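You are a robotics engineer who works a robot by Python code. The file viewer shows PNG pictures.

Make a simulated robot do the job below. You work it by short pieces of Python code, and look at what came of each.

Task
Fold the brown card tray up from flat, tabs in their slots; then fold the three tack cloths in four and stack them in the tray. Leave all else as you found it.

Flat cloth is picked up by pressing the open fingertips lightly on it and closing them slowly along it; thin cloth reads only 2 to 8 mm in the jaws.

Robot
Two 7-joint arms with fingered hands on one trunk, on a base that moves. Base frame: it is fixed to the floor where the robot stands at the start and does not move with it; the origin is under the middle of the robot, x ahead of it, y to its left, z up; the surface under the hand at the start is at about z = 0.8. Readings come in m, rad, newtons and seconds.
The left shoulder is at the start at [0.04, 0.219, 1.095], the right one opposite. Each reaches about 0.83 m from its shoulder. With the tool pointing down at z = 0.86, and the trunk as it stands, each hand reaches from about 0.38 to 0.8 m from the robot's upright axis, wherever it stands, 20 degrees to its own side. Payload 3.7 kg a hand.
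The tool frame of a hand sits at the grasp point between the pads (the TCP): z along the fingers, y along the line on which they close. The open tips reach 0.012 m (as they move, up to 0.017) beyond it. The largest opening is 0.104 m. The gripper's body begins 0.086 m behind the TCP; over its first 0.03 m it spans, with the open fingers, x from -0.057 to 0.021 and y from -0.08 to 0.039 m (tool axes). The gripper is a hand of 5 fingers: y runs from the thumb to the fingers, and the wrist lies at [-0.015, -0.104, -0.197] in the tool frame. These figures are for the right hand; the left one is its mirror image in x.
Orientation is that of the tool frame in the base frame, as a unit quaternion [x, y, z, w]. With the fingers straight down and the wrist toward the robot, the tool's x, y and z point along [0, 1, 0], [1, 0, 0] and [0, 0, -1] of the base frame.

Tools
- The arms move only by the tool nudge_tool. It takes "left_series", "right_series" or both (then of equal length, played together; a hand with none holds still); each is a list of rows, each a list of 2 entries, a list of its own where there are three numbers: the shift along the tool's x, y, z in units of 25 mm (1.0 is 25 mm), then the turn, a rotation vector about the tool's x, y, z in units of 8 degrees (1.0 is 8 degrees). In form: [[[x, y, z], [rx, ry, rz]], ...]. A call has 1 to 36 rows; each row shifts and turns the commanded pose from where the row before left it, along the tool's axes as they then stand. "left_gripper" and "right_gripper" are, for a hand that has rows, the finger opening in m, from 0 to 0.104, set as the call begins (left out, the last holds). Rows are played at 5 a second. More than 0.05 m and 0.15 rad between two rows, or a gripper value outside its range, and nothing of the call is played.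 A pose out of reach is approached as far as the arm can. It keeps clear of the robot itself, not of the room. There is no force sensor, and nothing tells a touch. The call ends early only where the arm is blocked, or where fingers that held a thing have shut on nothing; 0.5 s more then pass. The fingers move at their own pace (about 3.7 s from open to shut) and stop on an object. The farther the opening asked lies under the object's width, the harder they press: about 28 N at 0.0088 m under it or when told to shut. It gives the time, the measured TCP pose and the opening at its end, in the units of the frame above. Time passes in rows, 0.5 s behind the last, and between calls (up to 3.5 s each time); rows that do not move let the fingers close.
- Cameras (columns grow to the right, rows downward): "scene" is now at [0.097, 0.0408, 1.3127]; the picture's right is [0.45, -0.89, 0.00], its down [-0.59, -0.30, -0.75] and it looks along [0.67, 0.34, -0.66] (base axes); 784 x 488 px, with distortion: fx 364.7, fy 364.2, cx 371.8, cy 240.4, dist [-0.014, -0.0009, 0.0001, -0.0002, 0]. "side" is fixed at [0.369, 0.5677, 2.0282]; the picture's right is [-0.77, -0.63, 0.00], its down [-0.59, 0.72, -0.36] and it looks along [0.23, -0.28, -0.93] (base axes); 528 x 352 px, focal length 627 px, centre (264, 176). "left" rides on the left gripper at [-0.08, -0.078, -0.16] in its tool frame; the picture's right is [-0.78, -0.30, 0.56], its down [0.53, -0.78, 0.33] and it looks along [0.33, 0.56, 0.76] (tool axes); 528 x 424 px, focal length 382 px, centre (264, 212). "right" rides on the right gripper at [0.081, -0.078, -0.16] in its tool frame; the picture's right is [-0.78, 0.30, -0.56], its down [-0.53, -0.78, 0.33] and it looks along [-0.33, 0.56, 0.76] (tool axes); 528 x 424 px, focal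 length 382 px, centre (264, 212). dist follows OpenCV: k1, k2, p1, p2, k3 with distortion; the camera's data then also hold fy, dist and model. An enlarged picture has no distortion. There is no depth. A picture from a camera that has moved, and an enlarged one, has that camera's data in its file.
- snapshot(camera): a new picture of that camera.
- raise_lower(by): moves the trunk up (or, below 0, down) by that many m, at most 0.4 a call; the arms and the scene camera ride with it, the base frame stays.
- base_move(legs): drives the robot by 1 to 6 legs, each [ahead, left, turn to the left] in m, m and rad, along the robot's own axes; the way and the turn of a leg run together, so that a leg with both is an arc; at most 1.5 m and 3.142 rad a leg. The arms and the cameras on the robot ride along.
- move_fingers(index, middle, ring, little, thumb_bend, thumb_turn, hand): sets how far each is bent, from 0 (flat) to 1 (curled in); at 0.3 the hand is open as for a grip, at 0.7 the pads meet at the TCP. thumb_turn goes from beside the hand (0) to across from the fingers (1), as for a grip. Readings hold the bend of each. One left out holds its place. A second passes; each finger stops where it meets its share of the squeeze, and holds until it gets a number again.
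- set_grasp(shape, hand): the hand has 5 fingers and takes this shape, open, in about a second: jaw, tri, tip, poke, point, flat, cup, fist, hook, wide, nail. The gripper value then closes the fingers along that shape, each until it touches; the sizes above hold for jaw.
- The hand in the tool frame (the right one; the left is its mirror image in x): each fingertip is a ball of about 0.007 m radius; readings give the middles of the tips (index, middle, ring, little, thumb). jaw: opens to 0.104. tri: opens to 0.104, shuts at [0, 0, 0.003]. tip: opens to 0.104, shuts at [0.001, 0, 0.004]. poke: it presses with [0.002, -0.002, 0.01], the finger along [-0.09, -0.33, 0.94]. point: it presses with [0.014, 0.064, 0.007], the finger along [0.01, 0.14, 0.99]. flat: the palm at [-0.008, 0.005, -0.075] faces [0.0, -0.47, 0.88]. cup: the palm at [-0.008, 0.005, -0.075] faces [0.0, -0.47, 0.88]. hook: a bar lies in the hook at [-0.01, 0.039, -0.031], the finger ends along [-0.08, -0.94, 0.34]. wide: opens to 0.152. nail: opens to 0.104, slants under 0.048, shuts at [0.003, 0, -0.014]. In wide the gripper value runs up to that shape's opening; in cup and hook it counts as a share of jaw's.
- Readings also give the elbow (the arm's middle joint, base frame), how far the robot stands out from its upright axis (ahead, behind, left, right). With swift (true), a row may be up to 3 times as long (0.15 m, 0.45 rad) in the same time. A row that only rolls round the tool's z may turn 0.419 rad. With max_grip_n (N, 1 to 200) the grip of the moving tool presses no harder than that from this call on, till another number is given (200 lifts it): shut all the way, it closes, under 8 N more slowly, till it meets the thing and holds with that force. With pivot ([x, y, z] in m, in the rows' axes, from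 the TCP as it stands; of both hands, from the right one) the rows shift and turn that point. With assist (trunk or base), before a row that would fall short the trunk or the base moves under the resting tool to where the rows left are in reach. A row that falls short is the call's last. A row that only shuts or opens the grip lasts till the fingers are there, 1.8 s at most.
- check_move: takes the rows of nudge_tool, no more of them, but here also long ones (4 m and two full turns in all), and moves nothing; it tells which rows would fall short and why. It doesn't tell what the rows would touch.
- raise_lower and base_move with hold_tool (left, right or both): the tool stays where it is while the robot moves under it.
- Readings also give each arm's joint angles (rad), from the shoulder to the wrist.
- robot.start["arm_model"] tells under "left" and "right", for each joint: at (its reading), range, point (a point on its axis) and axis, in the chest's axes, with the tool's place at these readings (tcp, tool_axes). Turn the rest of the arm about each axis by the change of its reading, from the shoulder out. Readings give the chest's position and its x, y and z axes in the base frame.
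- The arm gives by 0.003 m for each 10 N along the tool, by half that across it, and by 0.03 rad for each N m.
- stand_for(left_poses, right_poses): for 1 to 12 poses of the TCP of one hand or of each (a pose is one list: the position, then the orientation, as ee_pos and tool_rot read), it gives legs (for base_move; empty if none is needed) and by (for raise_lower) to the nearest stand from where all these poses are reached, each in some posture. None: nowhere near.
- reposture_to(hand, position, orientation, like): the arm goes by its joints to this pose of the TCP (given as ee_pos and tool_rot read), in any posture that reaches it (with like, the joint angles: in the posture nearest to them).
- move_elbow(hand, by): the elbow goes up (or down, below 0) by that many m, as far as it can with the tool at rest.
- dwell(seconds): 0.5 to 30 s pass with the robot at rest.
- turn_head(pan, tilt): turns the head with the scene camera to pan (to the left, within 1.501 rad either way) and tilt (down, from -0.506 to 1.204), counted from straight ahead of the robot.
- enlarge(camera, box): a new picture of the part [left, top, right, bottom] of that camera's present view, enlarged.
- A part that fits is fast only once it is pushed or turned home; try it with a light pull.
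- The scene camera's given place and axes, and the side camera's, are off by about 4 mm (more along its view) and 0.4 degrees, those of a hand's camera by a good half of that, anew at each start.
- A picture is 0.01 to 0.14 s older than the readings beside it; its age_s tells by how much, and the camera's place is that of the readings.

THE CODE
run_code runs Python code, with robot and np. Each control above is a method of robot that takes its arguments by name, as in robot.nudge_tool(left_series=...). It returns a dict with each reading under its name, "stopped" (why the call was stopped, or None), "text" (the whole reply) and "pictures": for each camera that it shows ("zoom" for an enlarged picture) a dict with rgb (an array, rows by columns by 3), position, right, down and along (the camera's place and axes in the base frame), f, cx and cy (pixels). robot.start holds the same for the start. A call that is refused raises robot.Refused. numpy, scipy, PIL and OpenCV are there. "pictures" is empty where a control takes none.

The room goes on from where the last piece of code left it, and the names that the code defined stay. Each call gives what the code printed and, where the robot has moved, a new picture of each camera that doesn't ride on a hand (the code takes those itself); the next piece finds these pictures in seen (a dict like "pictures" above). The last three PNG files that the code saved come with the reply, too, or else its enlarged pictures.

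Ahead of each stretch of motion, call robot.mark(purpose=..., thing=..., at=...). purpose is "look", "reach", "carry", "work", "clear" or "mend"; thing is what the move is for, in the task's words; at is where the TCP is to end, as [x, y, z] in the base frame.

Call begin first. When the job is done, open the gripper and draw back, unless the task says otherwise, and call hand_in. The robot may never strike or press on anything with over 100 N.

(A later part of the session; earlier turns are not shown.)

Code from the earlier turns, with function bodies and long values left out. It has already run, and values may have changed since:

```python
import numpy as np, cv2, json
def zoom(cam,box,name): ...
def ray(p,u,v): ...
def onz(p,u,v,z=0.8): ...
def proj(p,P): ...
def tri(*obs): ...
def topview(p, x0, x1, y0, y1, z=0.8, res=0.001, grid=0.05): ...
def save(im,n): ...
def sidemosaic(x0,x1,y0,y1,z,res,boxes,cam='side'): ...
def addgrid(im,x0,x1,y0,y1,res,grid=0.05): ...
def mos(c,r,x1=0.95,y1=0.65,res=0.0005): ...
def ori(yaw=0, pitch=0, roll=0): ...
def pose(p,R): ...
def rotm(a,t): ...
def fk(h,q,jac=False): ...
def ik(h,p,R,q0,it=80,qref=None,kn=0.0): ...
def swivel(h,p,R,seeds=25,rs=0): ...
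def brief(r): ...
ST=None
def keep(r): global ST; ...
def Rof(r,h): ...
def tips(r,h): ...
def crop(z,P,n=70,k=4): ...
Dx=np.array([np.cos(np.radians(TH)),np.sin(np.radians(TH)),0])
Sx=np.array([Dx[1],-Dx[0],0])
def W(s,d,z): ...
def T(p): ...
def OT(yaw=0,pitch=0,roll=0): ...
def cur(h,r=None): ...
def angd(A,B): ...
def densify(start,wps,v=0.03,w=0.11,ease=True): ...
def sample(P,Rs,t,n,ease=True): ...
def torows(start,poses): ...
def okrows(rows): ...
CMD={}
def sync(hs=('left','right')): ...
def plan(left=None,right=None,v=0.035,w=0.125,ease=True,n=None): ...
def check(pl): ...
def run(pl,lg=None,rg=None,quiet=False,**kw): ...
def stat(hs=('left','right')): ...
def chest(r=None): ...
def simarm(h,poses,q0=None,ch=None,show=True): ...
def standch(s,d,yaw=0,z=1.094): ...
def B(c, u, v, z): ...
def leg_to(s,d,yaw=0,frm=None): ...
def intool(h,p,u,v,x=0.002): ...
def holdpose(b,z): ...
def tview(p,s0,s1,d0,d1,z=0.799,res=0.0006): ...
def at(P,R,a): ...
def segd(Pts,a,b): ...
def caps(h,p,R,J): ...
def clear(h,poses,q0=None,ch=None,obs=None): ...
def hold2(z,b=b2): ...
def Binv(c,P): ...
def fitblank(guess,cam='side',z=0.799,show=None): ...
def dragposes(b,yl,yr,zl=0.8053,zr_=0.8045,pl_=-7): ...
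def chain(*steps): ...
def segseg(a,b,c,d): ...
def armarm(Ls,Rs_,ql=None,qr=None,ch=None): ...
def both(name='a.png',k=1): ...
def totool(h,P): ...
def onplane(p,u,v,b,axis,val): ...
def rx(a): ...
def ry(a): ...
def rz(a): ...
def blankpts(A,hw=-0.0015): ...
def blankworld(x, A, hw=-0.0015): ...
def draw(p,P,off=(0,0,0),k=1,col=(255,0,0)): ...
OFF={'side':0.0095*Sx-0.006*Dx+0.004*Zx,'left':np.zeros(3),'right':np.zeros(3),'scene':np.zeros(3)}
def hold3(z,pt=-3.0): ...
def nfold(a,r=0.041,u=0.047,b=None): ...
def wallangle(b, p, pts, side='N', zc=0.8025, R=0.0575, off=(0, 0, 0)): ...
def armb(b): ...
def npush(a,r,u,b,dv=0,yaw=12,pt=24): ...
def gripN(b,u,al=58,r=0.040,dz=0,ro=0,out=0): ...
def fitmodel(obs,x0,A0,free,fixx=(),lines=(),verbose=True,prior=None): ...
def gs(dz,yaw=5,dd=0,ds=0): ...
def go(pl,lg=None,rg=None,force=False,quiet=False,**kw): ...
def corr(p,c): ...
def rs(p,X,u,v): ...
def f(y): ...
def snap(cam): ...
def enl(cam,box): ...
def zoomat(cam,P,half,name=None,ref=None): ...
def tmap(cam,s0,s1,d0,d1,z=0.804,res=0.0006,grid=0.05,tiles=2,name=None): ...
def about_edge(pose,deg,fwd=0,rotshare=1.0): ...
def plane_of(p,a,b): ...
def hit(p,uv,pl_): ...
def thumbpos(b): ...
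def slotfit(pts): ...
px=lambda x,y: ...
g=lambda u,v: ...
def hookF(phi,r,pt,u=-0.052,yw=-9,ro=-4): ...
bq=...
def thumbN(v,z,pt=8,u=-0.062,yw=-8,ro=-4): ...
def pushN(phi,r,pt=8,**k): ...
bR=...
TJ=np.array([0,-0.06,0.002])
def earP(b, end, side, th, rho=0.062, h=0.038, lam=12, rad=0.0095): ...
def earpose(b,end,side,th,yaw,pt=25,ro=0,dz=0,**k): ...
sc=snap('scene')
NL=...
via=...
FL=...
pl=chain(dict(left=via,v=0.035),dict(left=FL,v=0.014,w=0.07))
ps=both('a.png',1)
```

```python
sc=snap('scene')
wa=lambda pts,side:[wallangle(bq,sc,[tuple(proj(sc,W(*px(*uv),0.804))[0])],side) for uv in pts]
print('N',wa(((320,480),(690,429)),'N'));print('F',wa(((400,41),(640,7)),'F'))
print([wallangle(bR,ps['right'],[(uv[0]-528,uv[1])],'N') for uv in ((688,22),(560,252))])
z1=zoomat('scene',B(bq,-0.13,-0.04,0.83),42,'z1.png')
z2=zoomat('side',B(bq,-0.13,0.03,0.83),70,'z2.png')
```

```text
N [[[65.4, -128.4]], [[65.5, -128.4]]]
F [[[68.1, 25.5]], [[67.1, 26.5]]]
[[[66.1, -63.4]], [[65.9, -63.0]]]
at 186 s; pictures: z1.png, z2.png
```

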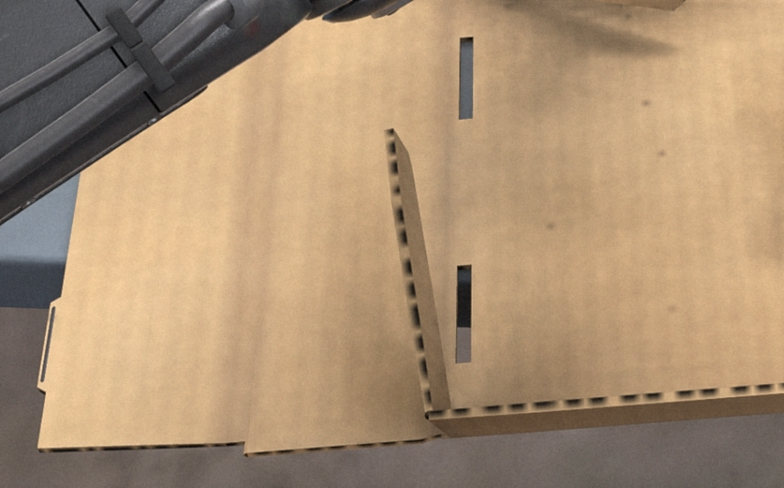

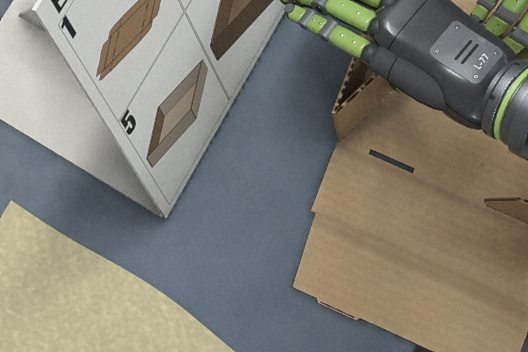

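```python
IJ=np.array([-0.0055,0.058,0.003])
def thP(u,v,z,yaw,pt,ro=0): return at(B(bq,u,v,z),OT(yaw,pt,ro),TJ)
def endP(b,end,x,z,v): return B(b,end*(0.1183-x),v,0.8035+z)
def st1(be,r=0.10,rad=0.0087):
    a=np.radians(be);return (-r*np.cos(a)-rad*np.sin(a),r*np.sin(a)-rad*np.cos(a))
def ixL(xz,v,yaw,pt,ro=0): return at(endP(bq,-1,*xz,v),OT(yaw,pt,ro),IJ)
s1=[earpose(bq,-1,1,120,-17,pt=19,lam=16),thP(-0.140,0.042,0.834,-25,7),(*thP(-0.148,0.004,0.832,-25,5),0.012)]
s2=[(*thP(-0.148,0.018,0.845,-25,7),0.010),thP(-0.146,0.016,0.892,-22,14),thP(-0.112,-0.118,0.888,-14,22),(*thP(-0.105,-0.133,0.850,-12,23),0.02),(*thP(-0.103,-0.101,0.847,-12,23),0.012)]
s3=[(*thP(-0.105,-0.120,0.848,-12,24),0.010),ixL((-0.055,0.085),-0.095,-18,38),ixL((-0.095,0.01),-0.118,-22,52),(*ixL((-0.10,-0.028),-0.105,-22,55),0.02)]
pl=chain(dict(left=s1,v=0.022),dict(left=s2,v=0.04),dict(left=s3,v=0.035));print(len(pl['left']))
res=clear('left',pl['left']);armarm(pl['left'],[CMD['right']]);simarm('left',pl['left'])
for p_,R_ in pl['left']: print(np.round(Binv(bq,p_+R_@TJ),3),np.round(Binv(bq,p_+R_@IJ),3))
q1=res[-1][0]
S1=[ixL((-0.10,-0.028),-0.070,-22,55)]+[ixL(st1(be),v,y,pt) for be,v,y,pt in ((10,-0.070,-22,54),(30,-0.070,-24,50),(50,-0.066,-30,44),(70,-0.055,-45,35),(90,-0.04,-65,25))]
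res=simarm('left',S1,q1)
for p_,R_ in S1: print(T(p_+R_@TJ).round(3))
n=len(pl['left']);k=int(np.ceil(n/36));idx=list(range(n-1,-1,-k))[::-1]
print(robot.check_move(left_series=torows(CMD['left'],[pl['left'][i] for i in idx]+S1))['text'][:300])
```

```text
35
left board clearance {'upper': 0.401, 'fore': 0.241, 'wrist': 0.191, 'palm': 0.096, 'fing': 0.042, 'cam': 0.253} lowest elbow 0.95 max err 0.0001 limit margin 0.05
arm-arm [(('fing', 'fing'), (0.066, 23)), (('cam', 'palm'), (0.076, 0)), (('fing', 'palm'), (0.08, 23)), (('cam', 'fing'), (0.082, 0))]
left 0 err 0.0000 q [ 0.81  0.48 -0.97  1.64  0.18 -0.96  0.85] elb [ 0.35 -0.21  0.96] wr [ 0.57 -0.01  1.01] reach 0.447
left 8 err 0.0000 q [ 0.92  0.71 -1.07  1.69  0.78 -0.99  0.48] elb [ 0.29 -0.22  1.01] wr [ 0.5  -0.01  1.03] reach 0.435
left 17 err 0.0000 q [ 0.63  0.75 -1.08  2.38  0.02 -1.36  1.1 ] elb [ 0.28 -0.28  0.96] wr [ 0.56 -0.2   1.03] reach 0.265
left 25 err 0.0000 q [ 0.56  0.76 -1.1   2.34 -0.1  -1.28  1.14] elb [ 0.28 -0.29  0.96] wr [ 0.55 -0.2   1.01] reach 0.276
left 34 err 0.0000 q [-0.06  1.05 -1.12  1.71 -1.93 -0.99  2.67] elb [ 0.22 -0.43  0.98] wr [ 0.37 -0.31  0.76] reach 0.430
[-0.071  0.059  0.842] [-0.03   0.159  0.888]
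[-0.09   0.046  0.842] [-0.039  0.145  0.88 ]
[-0.117  0.043  0.837] [-0.058  0.142  0.864]
[-0.14   0.042  0.834] [-0.072  0.138  0.848]
[-0.142  0.033  0.833] [-0.074  0.129  0.845]
[-0.145  0.022  0.832] [-0.076  0.117  0.843]
[-0.147  0.009  0.832] [-0.079  0.105  0.842]
[-0.148  0.004  0.832] [-0.08   0.1    0.841]
[-0.148  0.007  0.832] [-0.079  0.103  0.842]
[-0.148  0.014  0.835] [-0.079  0.11   0.847]
[-0.148  0.018  0.843] [-0.08   0.113  0.857]
[-0.147  0.017  0.873] [-0.082  0.114  0.894]
[-0.145  0.014  0.892] [-0.084  0.111  0.921]
[-0.139 -0.014  0.892] [-0.082  0.084  0.924]
[-0.128 -0.06   0.891] [-0.075  0.039  0.927]
[-0.117 -0.102  0.889] [-0.068 -0.002  0.93 ]
[-0.111 -0.121  0.887] [-0.065 -0.021  0.93 ]
[-0.107 -0.129  0.868] [-0.063 -0.029  0.912]
[-0.105 -0.133  0.85 ] [-0.063 -0.032  0.895]
[-0.105 -0.13   0.849] [-0.062 -0.03   0.894]
[-0.104 -0.121  0.847] [-0.061 -0.02   0.893]
[-0.103 -0.107  0.847] [-0.061 -0.007  0.892]
[-0.103 -0.101  0.847] [-0.061 -0.     0.892]
[-0.102 -0.103  0.848] [-0.06  -0.003  0.893]
[-0.103 -0.112  0.848] [-0.061 -0.011  0.895]
[-0.108 -0.124  0.847] [-0.065 -0.025  0.896]
[-0.133 -0.141  0.841] [-0.09  -0.046  0.897]
[-0.172 -0.159  0.832] [-0.128 -0.07   0.895]
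[-0.208 -0.174  0.822] [-0.163 -0.089  0.891]
[-0.229 -0.179  0.804] [-0.184 -0.101  0.88 ]
[-0.245 -0.181  0.764] [-0.201 -0.111  0.848]
[-0.254 -0.18   0.725] [-0.212 -0.118  0.816]
[-0.258 -0.175  0.701] [-0.217 -0.116  0.795]
[-0.258 -0.166  0.684] [-0.219 -0.109  0.78 ]
[-0.257 -0.162  0.679] [-0.218 -0.105  0.776]
left 0 err 0.0000 q [ 0.02  1.03 -1.1   1.66 -1.92 -0.92  2.72] elb [ 0.22 -0.42  0.98] wr [ 0.36 -0.28  0.76] reach 0.442
left 1 err 0.0000 q [-0.01  1.13 -1.06  1.83 -1.82 -0.87  2.63] elb [ 0.21 -0.42  1.  ] wr [ 0.36 -0.28  0.8 ] reach 0.405
left 2 err 0.0001 q [-0.01  1.24 -1.01  2.01 -1.67 -0.76  2.52] elb [ 0.19 -0.42  1.04] wr [ 0.36 -0.27  0.85] reach 0.362
left 3 err 0.0000 q [ 0.07  1.35 -0.97  2.14 -1.51 -0.54  2.46] elb [ 0.18 -0.41  1.07] wr [ 0.36 -0.25  0.91] reach 0.329
left 5 err 0.3742 q [ 2.42  1.08 -2.55  2.18 -2.15 -0.34  2.98] elb [ 0.21 -0.31  1.26] wr [ 0.41 -0.12  1.17] reach 0.319
[ 0.449 -0.109  0.679]
[ 0.448 -0.111  0.717]
[ 0.452 -0.115  0.756]
[ 0.46  -0.111  0.793]
[ 0.462 -0.09   0.828]
[ 0.466 -0.046  0.855]
Traceback (most recent call last):
  File "code104", line 18, in <module>
    print(robot.check_move(left_series=torows(CMD['left'],[pl['left'][i] for i in idx]+S1))['text'][:300])
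          ~~~~~~~~~~~~~~~~^^^^^^^^^^^^^^^^^^^^^^^^^^^^^^^^^^^^^^^^^^^^^^^^^^^^^^^^^^^^^^^^^
Refused: the rows must be a list of 1 to 36 entries
at 186 s; pictures: none, as the robot has not moved
```

```python
def chk(**kw):
    c=robot.check_move(**{h+'_series':torows(CMD[h],x) for h,x in kw.items()});return c['text'].split('\n')[0][:400]
def st2(al,r=0.042,rad=0.0087):
    # al: inner wall angle from upright (0) over level (90) to hanging (180)
    a=np.radians(al);c=np.array([0,0.0595]) if al<=90 else np.array([0.008,0.0595]);rr=r+0.008 if al<=90 else r
    return tuple(c+rr*np.array([np.sin(a),np.cos(a)])+rad*np.array([-np.cos(a),np.sin(a)]))
pre=pl['left'][::4]+[pl['left'][-1]]
for hd in (-55,-65,-80):
    S1=[ixL((-0.10,-0.028),-0.070,-22,55)]+[ixL(st1(be),v,y,pt) for be,v,y,pt in ((10,-0.070,-22,54),(30,-0.070,-24,48),(50,-0.066,-28,40),(70,-0.055,-35,30),(90,-0.04,(hd-35)/2,20))]
    S2=[ixL(st2(a),-0.035,hd,pt) for a,pt in ((30,14),(60,10),(90,5),(130,0),(170,0))]
    print(hd,chk(left=pre+S1+S2))
    dn=plan(left=pre+S1+S2,v=0.02,w=0.08)['left'];res=simarm('left',dn,show=False)
    print(np.array([np.r_[r_[0],r_[1]] for r_ in res[-36::3]]).round(2))
```

```text
-55 every row is in reach
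[[ 0.58  0.73 -1.07  2.29 -0.04 -1.29  1.1   0.  ]
 [ 0.4   0.96 -1.05  2.41 -0.25 -1.08  1.23  0.  ]
 [ 0.1   1.25 -1.    2.46 -0.71 -0.86  1.62  0.  ]
 [-0.1   1.28 -0.99  2.25 -1.33 -0.82  2.13  0.  ]
 [-0.13  1.14 -1.06  1.89 -1.83 -0.93  2.56  0.  ]
 [-0.01  1.02 -1.07  1.66 -1.94 -0.91  2.73  0.  ]
 [-0.04  1.18 -0.99  1.92 -1.75 -0.79  2.58  0.  ]
 [ 0.04  1.37 -0.91  2.21 -1.26 -0.51  2.23  0.  ]
 [ 0.54  1.41 -1.14  2.27 -0.18 -0.28  1.35  0.  ]
 [ 1.3   1.3  -1.7   2.17  0.98 -0.32  0.36  0.  ]
 [ 1.52  1.12 -1.82  2.05  1.42 -0.47 -0.01  0.  ]
 [ 1.49  0.94 -1.87  1.95  1.3  -0.61  0.15  0.  ]]
-65 every row is in reach
[[ 0.49  0.85 -1.06  2.36 -0.15 -1.17  1.16  0.  ]
 [ 0.2   1.16 -1.02  2.47 -0.53 -0.92  1.46  0.  ]
 [-0.05  1.3  -0.99  2.36 -1.1  -0.81  1.94  0.  ]
 [-0.14  1.2  -1.03  2.03 -1.68 -0.88  2.42  0.  ]
 [-0.07  1.04 -1.08  1.71 -1.94 -0.96  2.69  0.  ]
 [-0.03  1.1  -1.03  1.8  -1.85 -0.86  2.65  0.  ]
 [-0.02  1.32 -0.94  2.12 -1.49 -0.63  2.4   0.  ]
 [ 0.25  1.41 -0.95  2.27 -0.69 -0.33  1.78  0.  ]
 [ 1.1   1.38 -1.6   2.2   0.58 -0.21  0.67  0.  ]
 [ 1.68  1.22 -2.09  2.05  1.78 -0.25 -0.43  0.  ]
 [ 1.67  1.06 -2.    1.92  1.99 -0.45 -0.63  0.  ]
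 [ 1.72  0.85 -2.17  1.84  1.77 -0.45 -0.33  0.  ]]
-80 every row is in reach
[[ 0.2   1.16 -1.02  2.47 -0.53 -0.92  1.46  0.  ]
 [-0.05  1.3  -0.99  2.36 -1.1  -0.81  1.94  0.  ]
 [-0.14  1.2  -1.03  2.03 -1.68 -0.88  2.42  0.  ]
 [-0.07  1.04 -1.08  1.71 -1.94 -0.96  2.69  0.  ]
 [-0.03  1.1  -1.03  1.8  -1.85 -0.86  2.65  0.  ]
 [-0.02  1.32 -0.94  2.12 -1.49 -0.63  2.4   0.  ]
 [ 0.26  1.41 -0.95  2.27 -0.68 -0.33  1.77  0.  ]
 [ 1.11  1.39 -1.63  2.19  0.49 -0.14  0.74  0.  ]
 [ 2.01  1.12 -2.55  2.02  0.15  0.14  1.25  0.01]
 [ 2.02  0.96 -2.54  1.83 -0.04  0.41  1.43  0.  ]
 [ 2.    0.77 -2.53  1.69 -0.06  0.57  1.45  0.  ]
 [ 1.93  0.6  -2.55  1.65 -0.28  0.45  1.71  0.  ]]
at 188 s; pictures: scene, side
```

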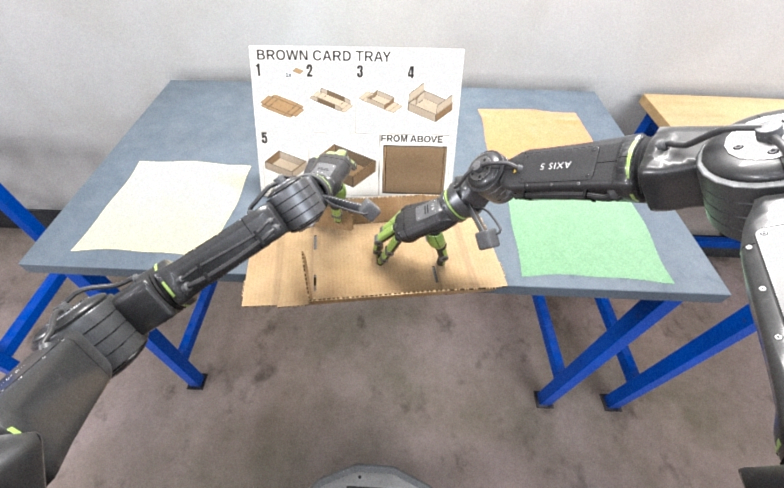

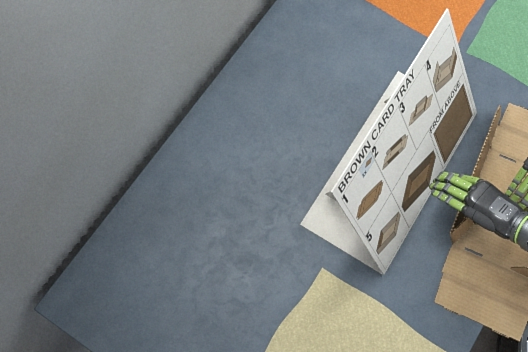

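```python
s3=[(*thP(-0.105,-0.120,0.848,-12,24),0.010),ixL((-0.055,0.088),-0.095,-18,36),ixL((-0.095,0.015),-0.120,-22,47),(*ixL((-0.10,-0.028),-0.103,-22,50),0.02)]
pl=chain(dict(left=s1,v=0.022),dict(left=s2,v=0.04),dict(left=s3,v=0.035));print(len(pl['left']))
robot.mark(purpose='work',thing='long walls, then left end flap of the card tray',at=list(s3[-1][0]))
r=go(pl)
ps=both('a.png',1);print(np.array([Binv(bq,x) for x in tips(ST,'left')]))
tmap('scene',0.40,0.95,-0.14,0.24,z=0.804,res=0.0006,name='m.png');
```

```text
35
t 196.5 chest z 1.1547
left T [ 0.4636 -0.1148  0.733 ] err mm [-0.4  0.5  0. ] rot err [ 0.2 -0.1 -0. ] gap 0.103 bend [0.3, 0.3, 0.3, 0.31, 0.3, 0.97] elb [ 0.207 -0.424  0.998] 
    q [-0.035, 1.112, -1.138, 1.81, -1.806, -0.904, 2.581]
[[-0.2176 -0.1027  0.7753]
 [-0.2318 -0.0929  0.7762]
 [-0.2484 -0.0865  0.7791]
 [-0.2694 -0.0936  0.789 ]
 [-0.2614 -0.1656  0.6863]]
at 196 s; pictures: scene, side, a.png, m.png
```

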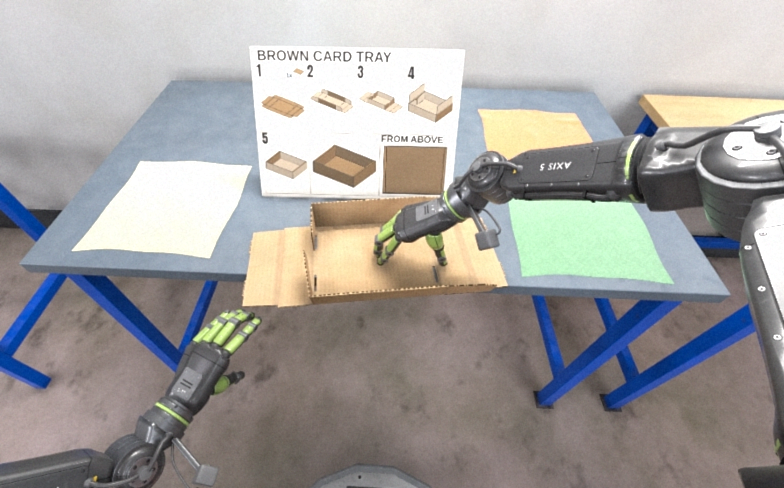

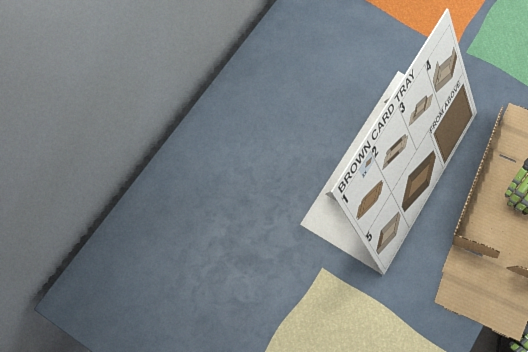

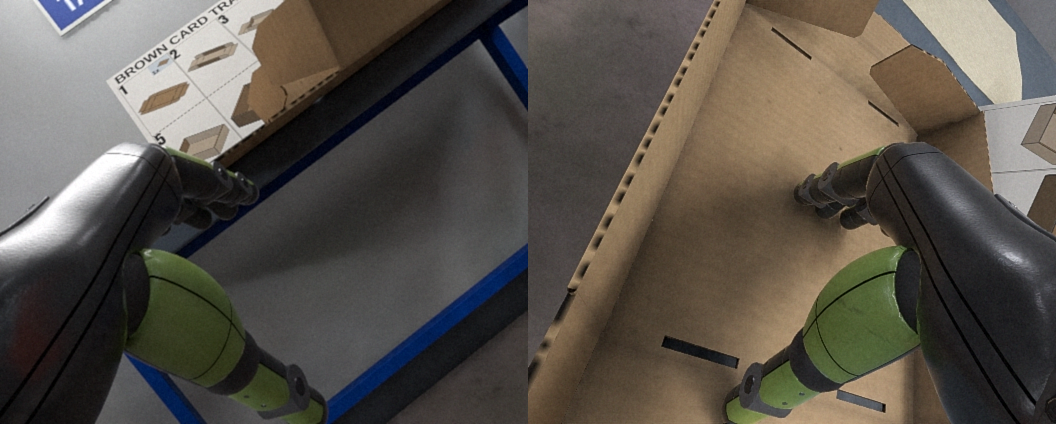

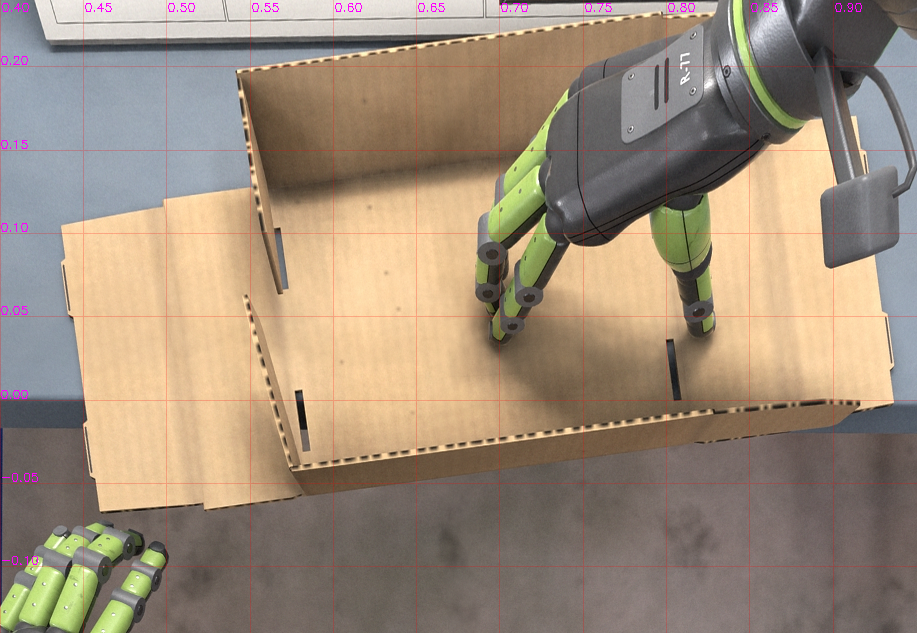

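```python
S1=[(*ixL((-0.10,-0.029),-0.070,-22,50),0.014)]+[(*ixL(st1(be),v,y,pt),vv) for be,v,y,pt,vv in ((6,-0.069,-22,50,0.012),(28,-0.068,-24,47,0.014),(50,-0.064,-28,40,0.016),(70,-0.055,-36,31,0.016),(90,-0.042,-50,22,0.016))]
pl=plan(left=S1,w=0.09);print(len(pl['left']))
print(np.array([T(p_+R_@TJ) for p_,R_ in pl['left']]).round(3)[-9:])
robot.mark(purpose='work',thing='left end wall of the card tray',at=list(S1[-1][0]))
r=go(pl)
ps=both('a.png',1);print(np.array([Binv(bq,x) for x in tips(ST,'left')]))
z1=zoomat('scene',B(bq,-0.12,0,0.86),75,'z1.png')
```

```text
17
[[ 0.45  -0.117  0.768]
 [ 0.455 -0.117  0.786]
 [ 0.46  -0.116  0.802]
 [ 0.465 -0.111  0.819]
 [ 0.47  -0.105  0.833]
 [ 0.473 -0.097  0.844]
 [ 0.476 -0.088  0.852]
 [ 0.478 -0.078  0.859]
 [ 0.478 -0.074  0.86 ]]
t 200.5 chest z 1.1547
left T [ 0.5202 -0.0387  0.8845] err mm [-0.3  0.2 -0.1] rot err [ 0.1 -0.1  0.2] gap 0.1001 bend [0.34, 0.3, 0.3, 0.31, 0.3, 0.97] elb [ 0.185 -0.318  1.151] 
    q [1.628, 1.278, -2.105, 2.126, 1.096, -0.133, 0.232]
[[-0.1284 -0.0421  0.9028]
 [-0.1346 -0.0268  0.9032]
 [-0.1448 -0.0126  0.9071]
 [-0.1612 -0.0055  0.9237]
 [-0.2223 -0.0953  0.8604]]
at 201 s; pictures: scene, side, a.png, z1.png
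```

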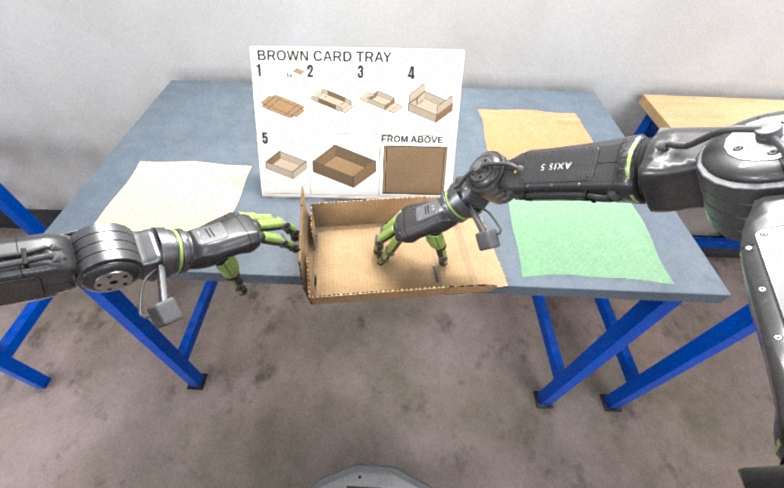

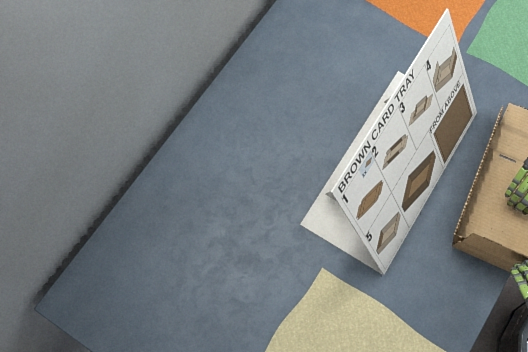

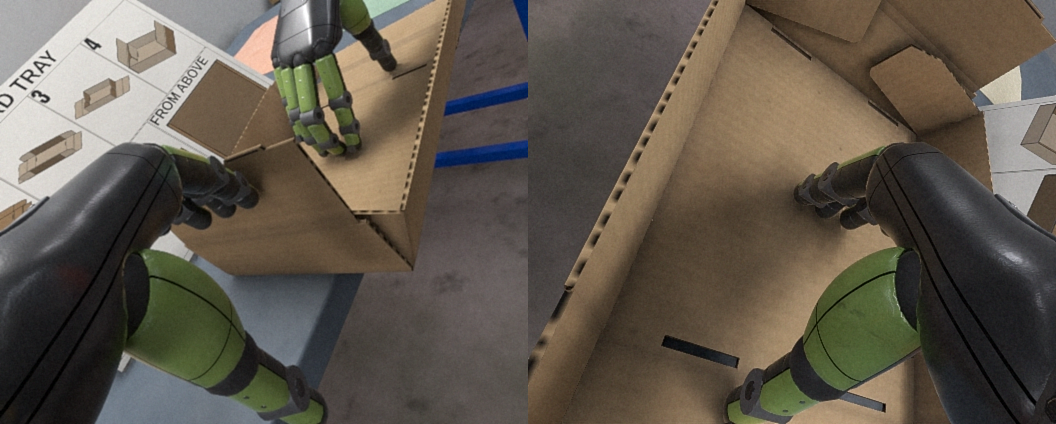

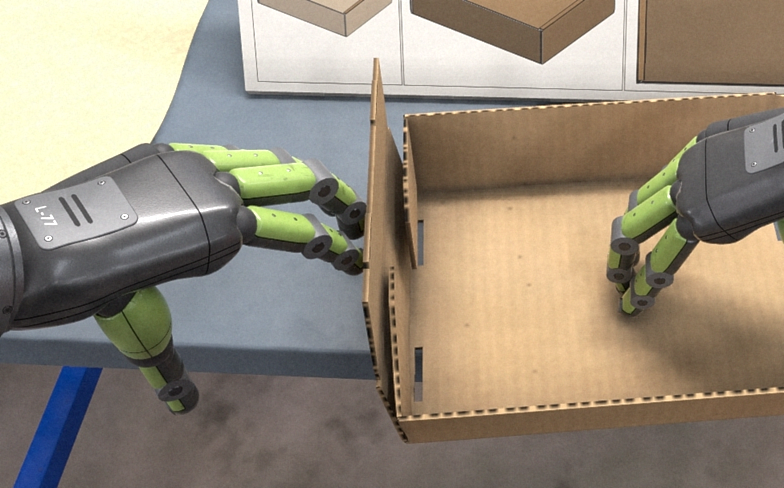

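```python
S2=[ixL(st2(15,r=0.040),-0.038,-56,18),ixL(st2(35,r=0.040),-0.035,-62,14)]
pl=plan(left=S2,v=0.007,w=0.06);print(len(pl['left']))
robot.mark(purpose='work',thing='left inner wall of the card tray',at=list(S2[-1][0]))
r=go(pl)
ps=both('a.png',1);print(np.array([Binv(bq,x) for x in tips(ST,'left')]))
z1=zoomat('scene',B(bq,-0.12,0,0.86),75,'z1.png')
```

```text
6
t 203.3 chest z 1.1575
left T [ 0.5406 -0.0187  0.8974] err mm [-0.5  0.2  1.2] rot err [-0.1 -0.2  0.1] gap 0.103 bend [0.36, 0.31, 0.3, 0.31, 0.3, 0.97] elb [ 0.208 -0.269  1.167] 
    q [1.686, 1.108, -2.039, 1.963, 1.951, -0.372, -0.588]
[[-0.108  -0.0382  0.9028]
 [-0.1031 -0.019   0.906 ]
 [-0.1091 -0.0024  0.9122]
 [-0.1214  0.0087  0.93  ]
 [-0.2071 -0.069   0.8808]]
at 203 s; pictures: scene, side, a.png, z1.png
```

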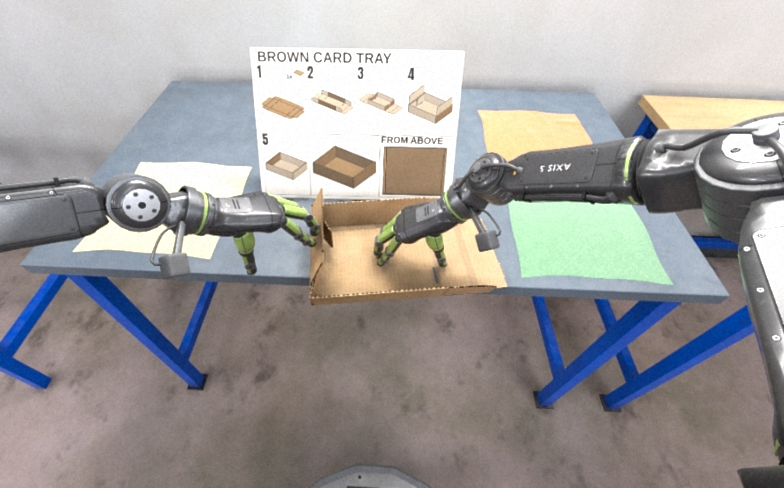

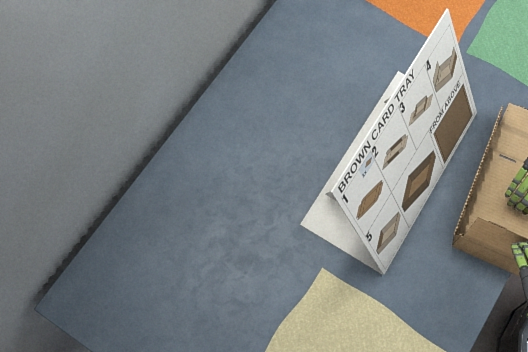

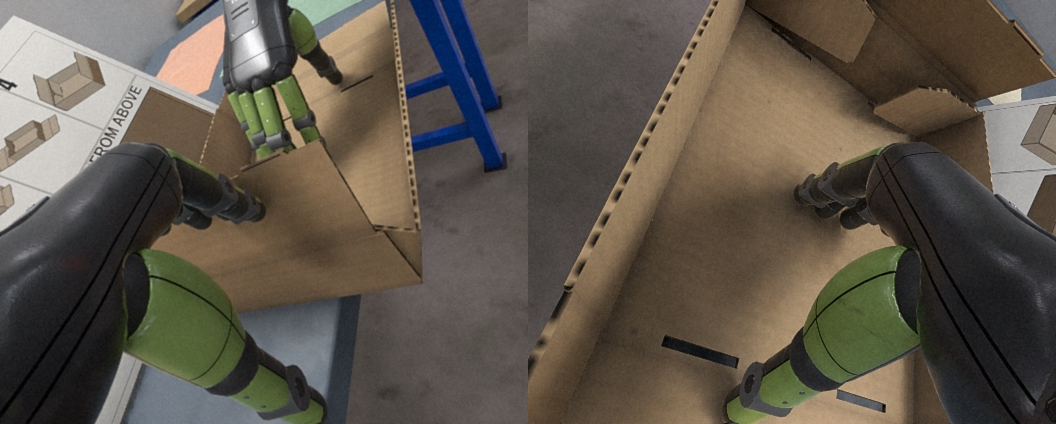

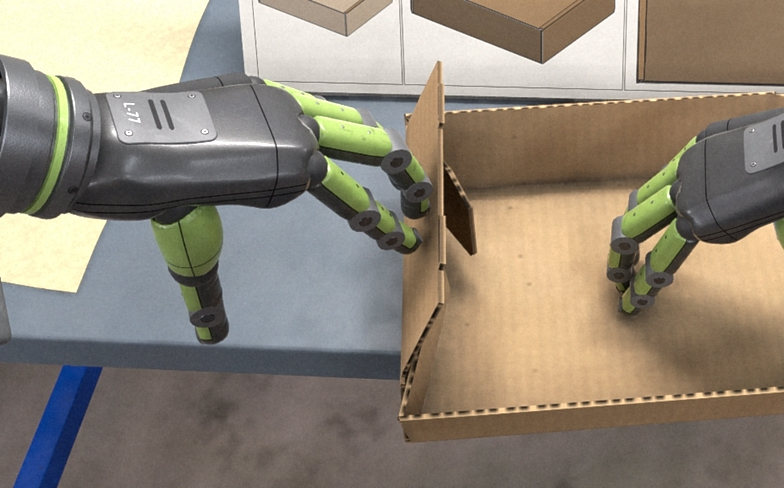

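```python
zl=robot.enlarge(camera='left',box=[240,115,470,300])['pictures']['zoom'];save(zl['rgb'],'zl.png')
z2=zoomat('scene',B(bq,-0.11,-0.07,0.86),30,'z2.png')
```

```text
at 203 s; pictures: zl.png, z2.png
```

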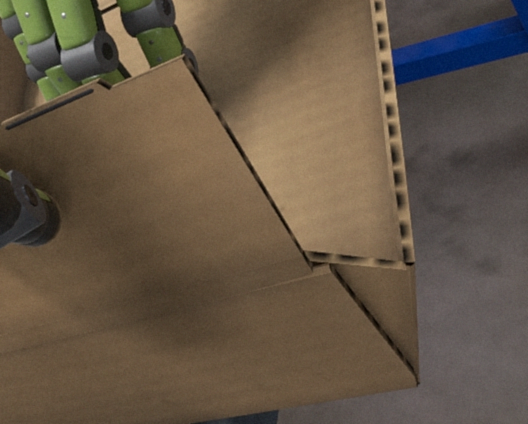

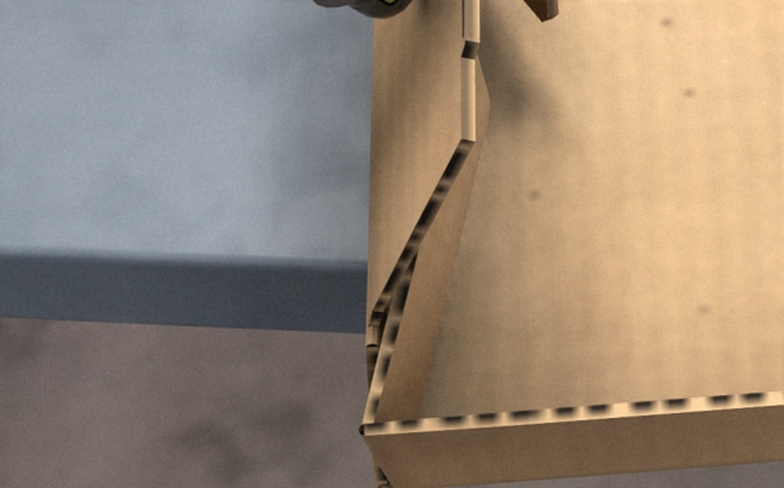

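```python
def xz(p,u,v,vv,b=None,end=-1):
    b=b or bq;o,d=ray(p,u,v);a=np.radians(b[2]);n=-np.sin(a)*Sx+np.cos(a)*Dx;q=B(b,0,vv,0.8);P=o+d*((q-o)@n/(d@n));w=Binv(b,P)
    return np.round([0.1183-end*w[0],w[2]-0.8035],4)
print('left cam',xz(zl,418,384,-0.0925),xz(zl,333,264,-0.0925),xz(zl,186,57,-0.0865))
print('scene',xz(z2,372,345,-0.0925),xz(z2,374,318,-0.089),xz(z2,468,143,-0.0865))
for (a,b_) in (((333,264),(372,345)),((186,57),(468,143))):
    X=tri((zl,*a),(z2,*b_));X=X[0] if isinstance(X,tuple) else X;w=Binv(bq,X);print(np.round([0.1183+w[0],w[1],w[2]-0.8035],4))
```

```text
left cam [ 0.0004 -0.0064] [0.0091 0.0491] [0.0311 0.1111]
scene [0.0038 0.0563] [0.0047 0.0608] [0.0288 0.1139]
[ 0.0038 -0.0949  0.0578]
[ 0.0288 -0.0872  0.1135]
at 203 s; pictures: none, as the robot has not moved
```

```python
def st2(al,r=0.042,rad=0.0087,cx=0.002):
    a=np.radians(al);k=np.clip((al-70)/50,0,1);c=np.array([cx+0.006*k,0.0595]);rr=r+0.008*(1-k)
    return tuple(c+rr*np.array([np.sin(a),np.cos(a)])+rad*np.array([-np.cos(a),np.sin(a)]))
S2=[ixL(st2(50,r=0.039),-0.033,-66,12),ixL(st2(68,r=0.039),-0.032,-69,10),ixL(st2(86,r=0.040),-0.032,-72,8)]
pl=plan(left=S2,v=0.007,w=0.06);print(len(pl['left']));armarm(pl['left'],[CMD['right']]);simarm('left',pl['left'])
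robot.mark(purpose='work',thing='left inner wall of the card tray',at=list(S2[-1][0]))
r=go(pl)
ps=both('a.png',1);print(np.array([Binv(bq,x) for x in tips(ST,'left')]))
z1=zoomat('scene',B(bq,-0.12,0,0.86),75,'z1.png')
```

```text
7
arm-arm [(('fing', 'fing'), (0.068, 6)), (('fing', 'palm'), (0.084, 6)), (('palm', 'fing'), (0.118, 6)), (('palm', 'palm'), (0.128, 6))]
left 0 err 0.0000 q [ 1.67  1.1  -2.02  1.94  1.98 -0.39 -0.63] elb [ 0.21 -0.27  1.17] wr [ 0.4  -0.07  1.06] reach 0.378
left 1 err 0.0000 q [ 1.65  1.06 -2.    1.91  2.02 -0.43 -0.67] elb [ 0.22 -0.26  1.16] wr [ 0.41 -0.06  1.06] reach 0.386
left 3 err 0.0000 q [ 1.63  0.99 -1.97  1.84  2.05 -0.48 -0.73] elb [ 0.23 -0.24  1.16] wr [ 0.42 -0.04  1.06] reach 0.401
left 4 err 0.0000 q [ 1.61  0.96 -1.97  1.81  2.07 -0.51 -0.76] elb [ 0.24 -0.23  1.16] wr [ 0.43 -0.04  1.06] reach 0.408
left 6 err 0.0000 q [ 1.59  0.93 -1.96  1.77  2.08 -0.53 -0.8 ] elb [ 0.24 -0.22  1.16] wr [ 0.44 -0.03  1.05] reach 0.417
t 205.2 chest z 1.1575
left T [ 0.5648 -0.0021  0.8738] err mm [-0.   0.6  4.1] rot err [-0.5 -0.8 -0.1] gap 0.1025 bend [0.32, 0.31, 0.3, 0.31, 0.3, 0.97] elb [ 0.24  -0.224  1.154] 
    q [1.588, 0.937, -1.939, 1.785, 2.066, -0.534, -0.789]
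[[-0.0723 -0.0325  0.8779]
 [-0.073  -0.0151  0.8788]
 [-0.0741  0.0021  0.8832]
 [-0.0825  0.0155  0.9017]
 [-0.1848 -0.0463  0.8627]]
at 205 s; pictures: scene, side, a.png, z1.png
```

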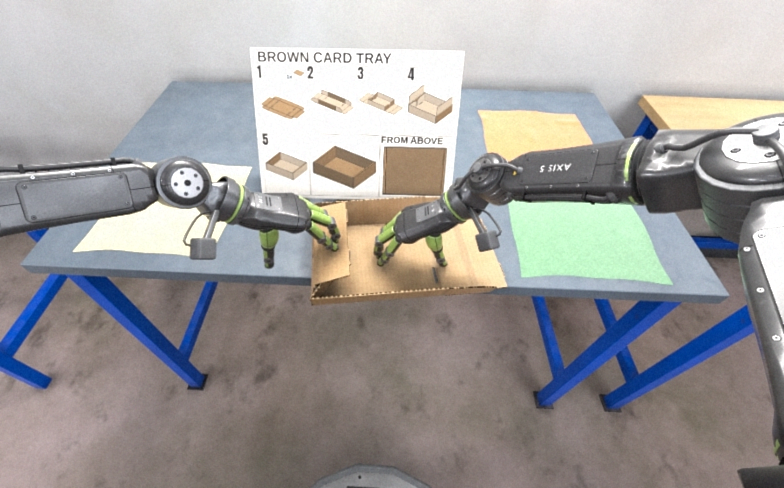

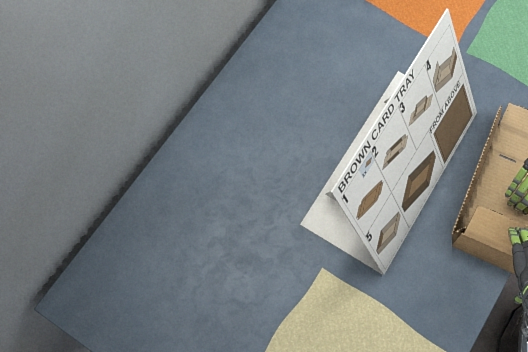

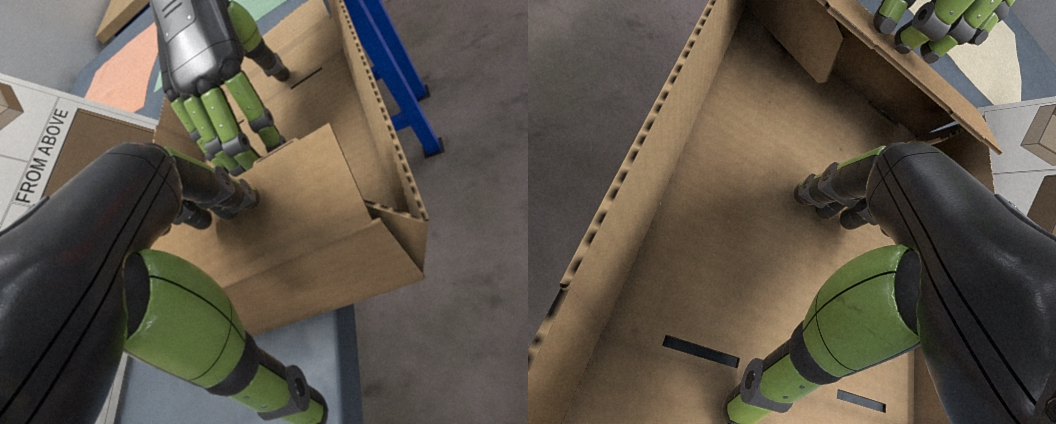

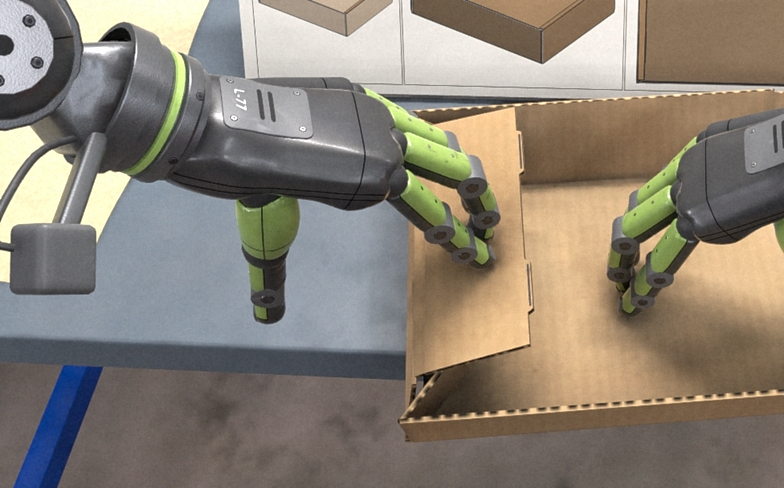

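```python
zr=robot.enlarge(camera='right',box=[200,0,500,241])['pictures']['zoom'];save(cv2.resize(np.clip(zr['rgb']*1.7,0,255).astype('uint8'),None,fx=1.6,fy=1.6,interpolation=cv2.INTER_CUBIC),'zr.png')
zl=robot.enlarge(camera='left',box=[250,110,470,287])['pictures']['zoom'];save(zl['rgb'],'zl.png')
z2=zoomat('side',B(bq,-0.10,0.07,0.84),40,'z2.png')
```

```text
at 205 s; pictures: zr.png, zl.png, z2.png
```

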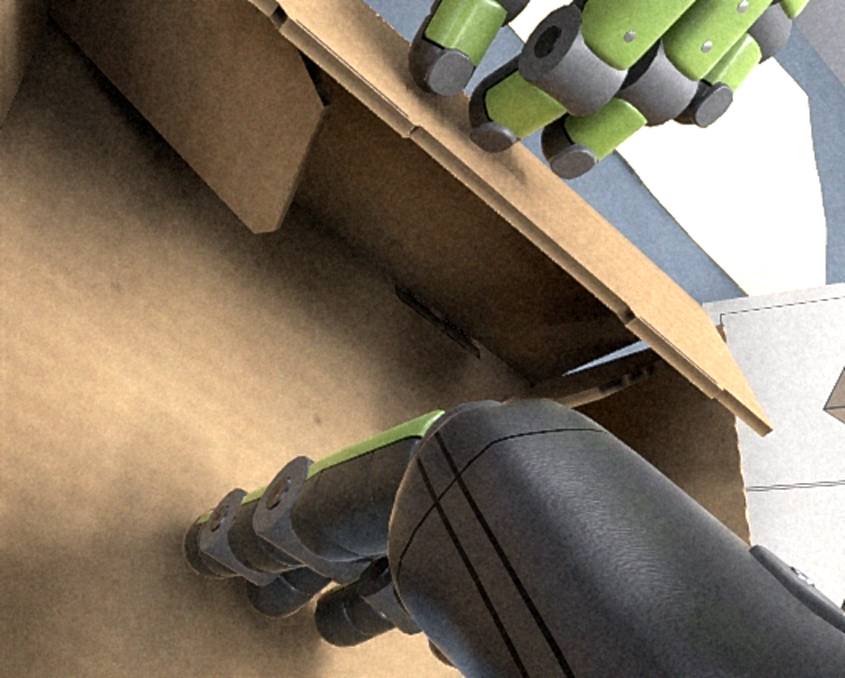

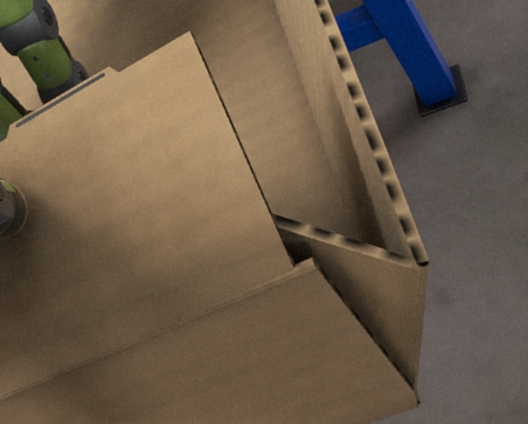

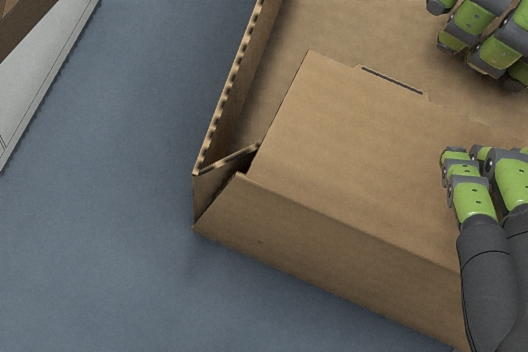

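```python
OFF['right']=B(bq,0,0,0.8)-B(bR,0,0,0.8);print(OFF['right'])
obs=[(zr,'right','e2NL',327/1.6,104/1.6),(zr,'right','e3NL',278/1.6,228/1.6),(zr,'right','iFL',772/1.6,430/1.6),
 (zl,'left','oNL',313,259),(zl,'left','iNL',191,32),(zl,'left','wNL',424,263),
 (z2,'side','wFL',196,173),(z2,'side','oFL',237,172),(z2,'side','iFL',309,49),(z1,'scene','iNL',529,346),(z1,'scene','iFL',514,108),(z1,'scene','wNL',401,420)]
lines=[(z2,'side','e0FL','e1FL',258,148),(zl,'left','e0NL','e1NL',275,218),(zr,'right','e0FL','e1FL',620/1.6,383/1.6)]
x0=[bq[0],bq[1],bq[2],0.804,0,0]
x,A=fitmodel(obs,x0,dict(N=72,F=74,NL=120,FL=135,L1=100,L2=60,L3=10),['N','F','NL','FL','L1','L2','L3'],fixx=(0,1,2,3,4,5),lines=lines)
P=blankworld(x,A)
for k in ('e1NL','e2NL','e3NL','e1FL','e2FL','e3FL','oNL','sNL','iNL'):
    w=Binv(bq,P[k]);print(k,np.round([0.1183+w[0],w[1],w[2]-0.8025],4))
```

```text
[-0.0029 -0.0048  0.    ]
pose [0.6862 0.0511 7.84   0.804  0.     0.    ] {'N': 69.5, 'F': 69.4, 'NL': 129.0, 'FL': 137.2, 'L1': 97.8, 'L2': 67.9, 'L3': -1.6} max res mm 3.7
e1NL [ 0.0419 -0.0651  0.0674]
e2NL [ 0.057  -0.0425  0.0604]
e3NL [ 0.057  -0.0311  0.03  ]
e1FL [0.0485 0.0712 0.0652]
e2FL [0.0661 0.0509 0.0573]
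e3FL [0.0661 0.0394 0.0269]
oNL [ 0.0096 -0.0925  0.0587]
sNL [ 0.0162 -0.089   0.0595]
iNL [ 0.0689 -0.0865  0.0744]
at 205 s; pictures: none, as the robot has not moved
```

```python
def IJg(g): return np.array([-0.006,0.007+g/2,0.004 if g<0.09 else 0.003])
def ixg(xz_,v,yaw,pt,g,ro=0): return at(endP(bq,-1,*xz_,v),OT(yaw,pt,ro),IJg(g))
pl=plan(left=[ixL((0.040,0.0655),-0.032,-73,7),ixL((0.026,0.0645),-0.032,-74,6)],v=0.005)
robot.mark(purpose='mend',thing='left ears under the inner wall',at=list(pl['left'][-1][0]))
r=go(pl)
print(np.array([Binv(bq,x) for x in tips(ST,'left')]))
zr=robot.enlarge(camera='right',box=[200,0,500,241])['pictures']['zoom'];save(cv2.resize(np.clip(zr['rgb']*1.7,0,255).astype('uint8'),None,fx=1.6,fy=1.6,interpolation=cv2.INTER_CUBIC),'zr.png')
z1=zoomat('scene',B(bq,-0.12,0,0.86),75,'z1.png')
z2=zoomat('side',B(bq,-0.10,0.07,0.84),40,'z2.png')
```

```text
t 206.9 chest z 1.1554
left T [ 0.5452 -0.0025  0.87  ] err mm [3.3 1.4 5.1] rot err [-0.7 -1.   0.2] gap 0.0984 bend [0.31, 0.29, 0.3, 0.31, 0.3, 0.97] elb [ 0.234 -0.231  1.154] 
    q [1.6, 0.963, -1.946, 1.759, 2.119, -0.597, -0.88]
[[-0.0896 -0.0313  0.8739]
 [-0.0892 -0.013   0.8742]
 [-0.0922  0.0028  0.8776]
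 [-0.0997  0.0165  0.8964]
 [-0.2049 -0.0424  0.8607]]
at 207 s; pictures: scene, side, zr.png, z1.png, z2.png
```

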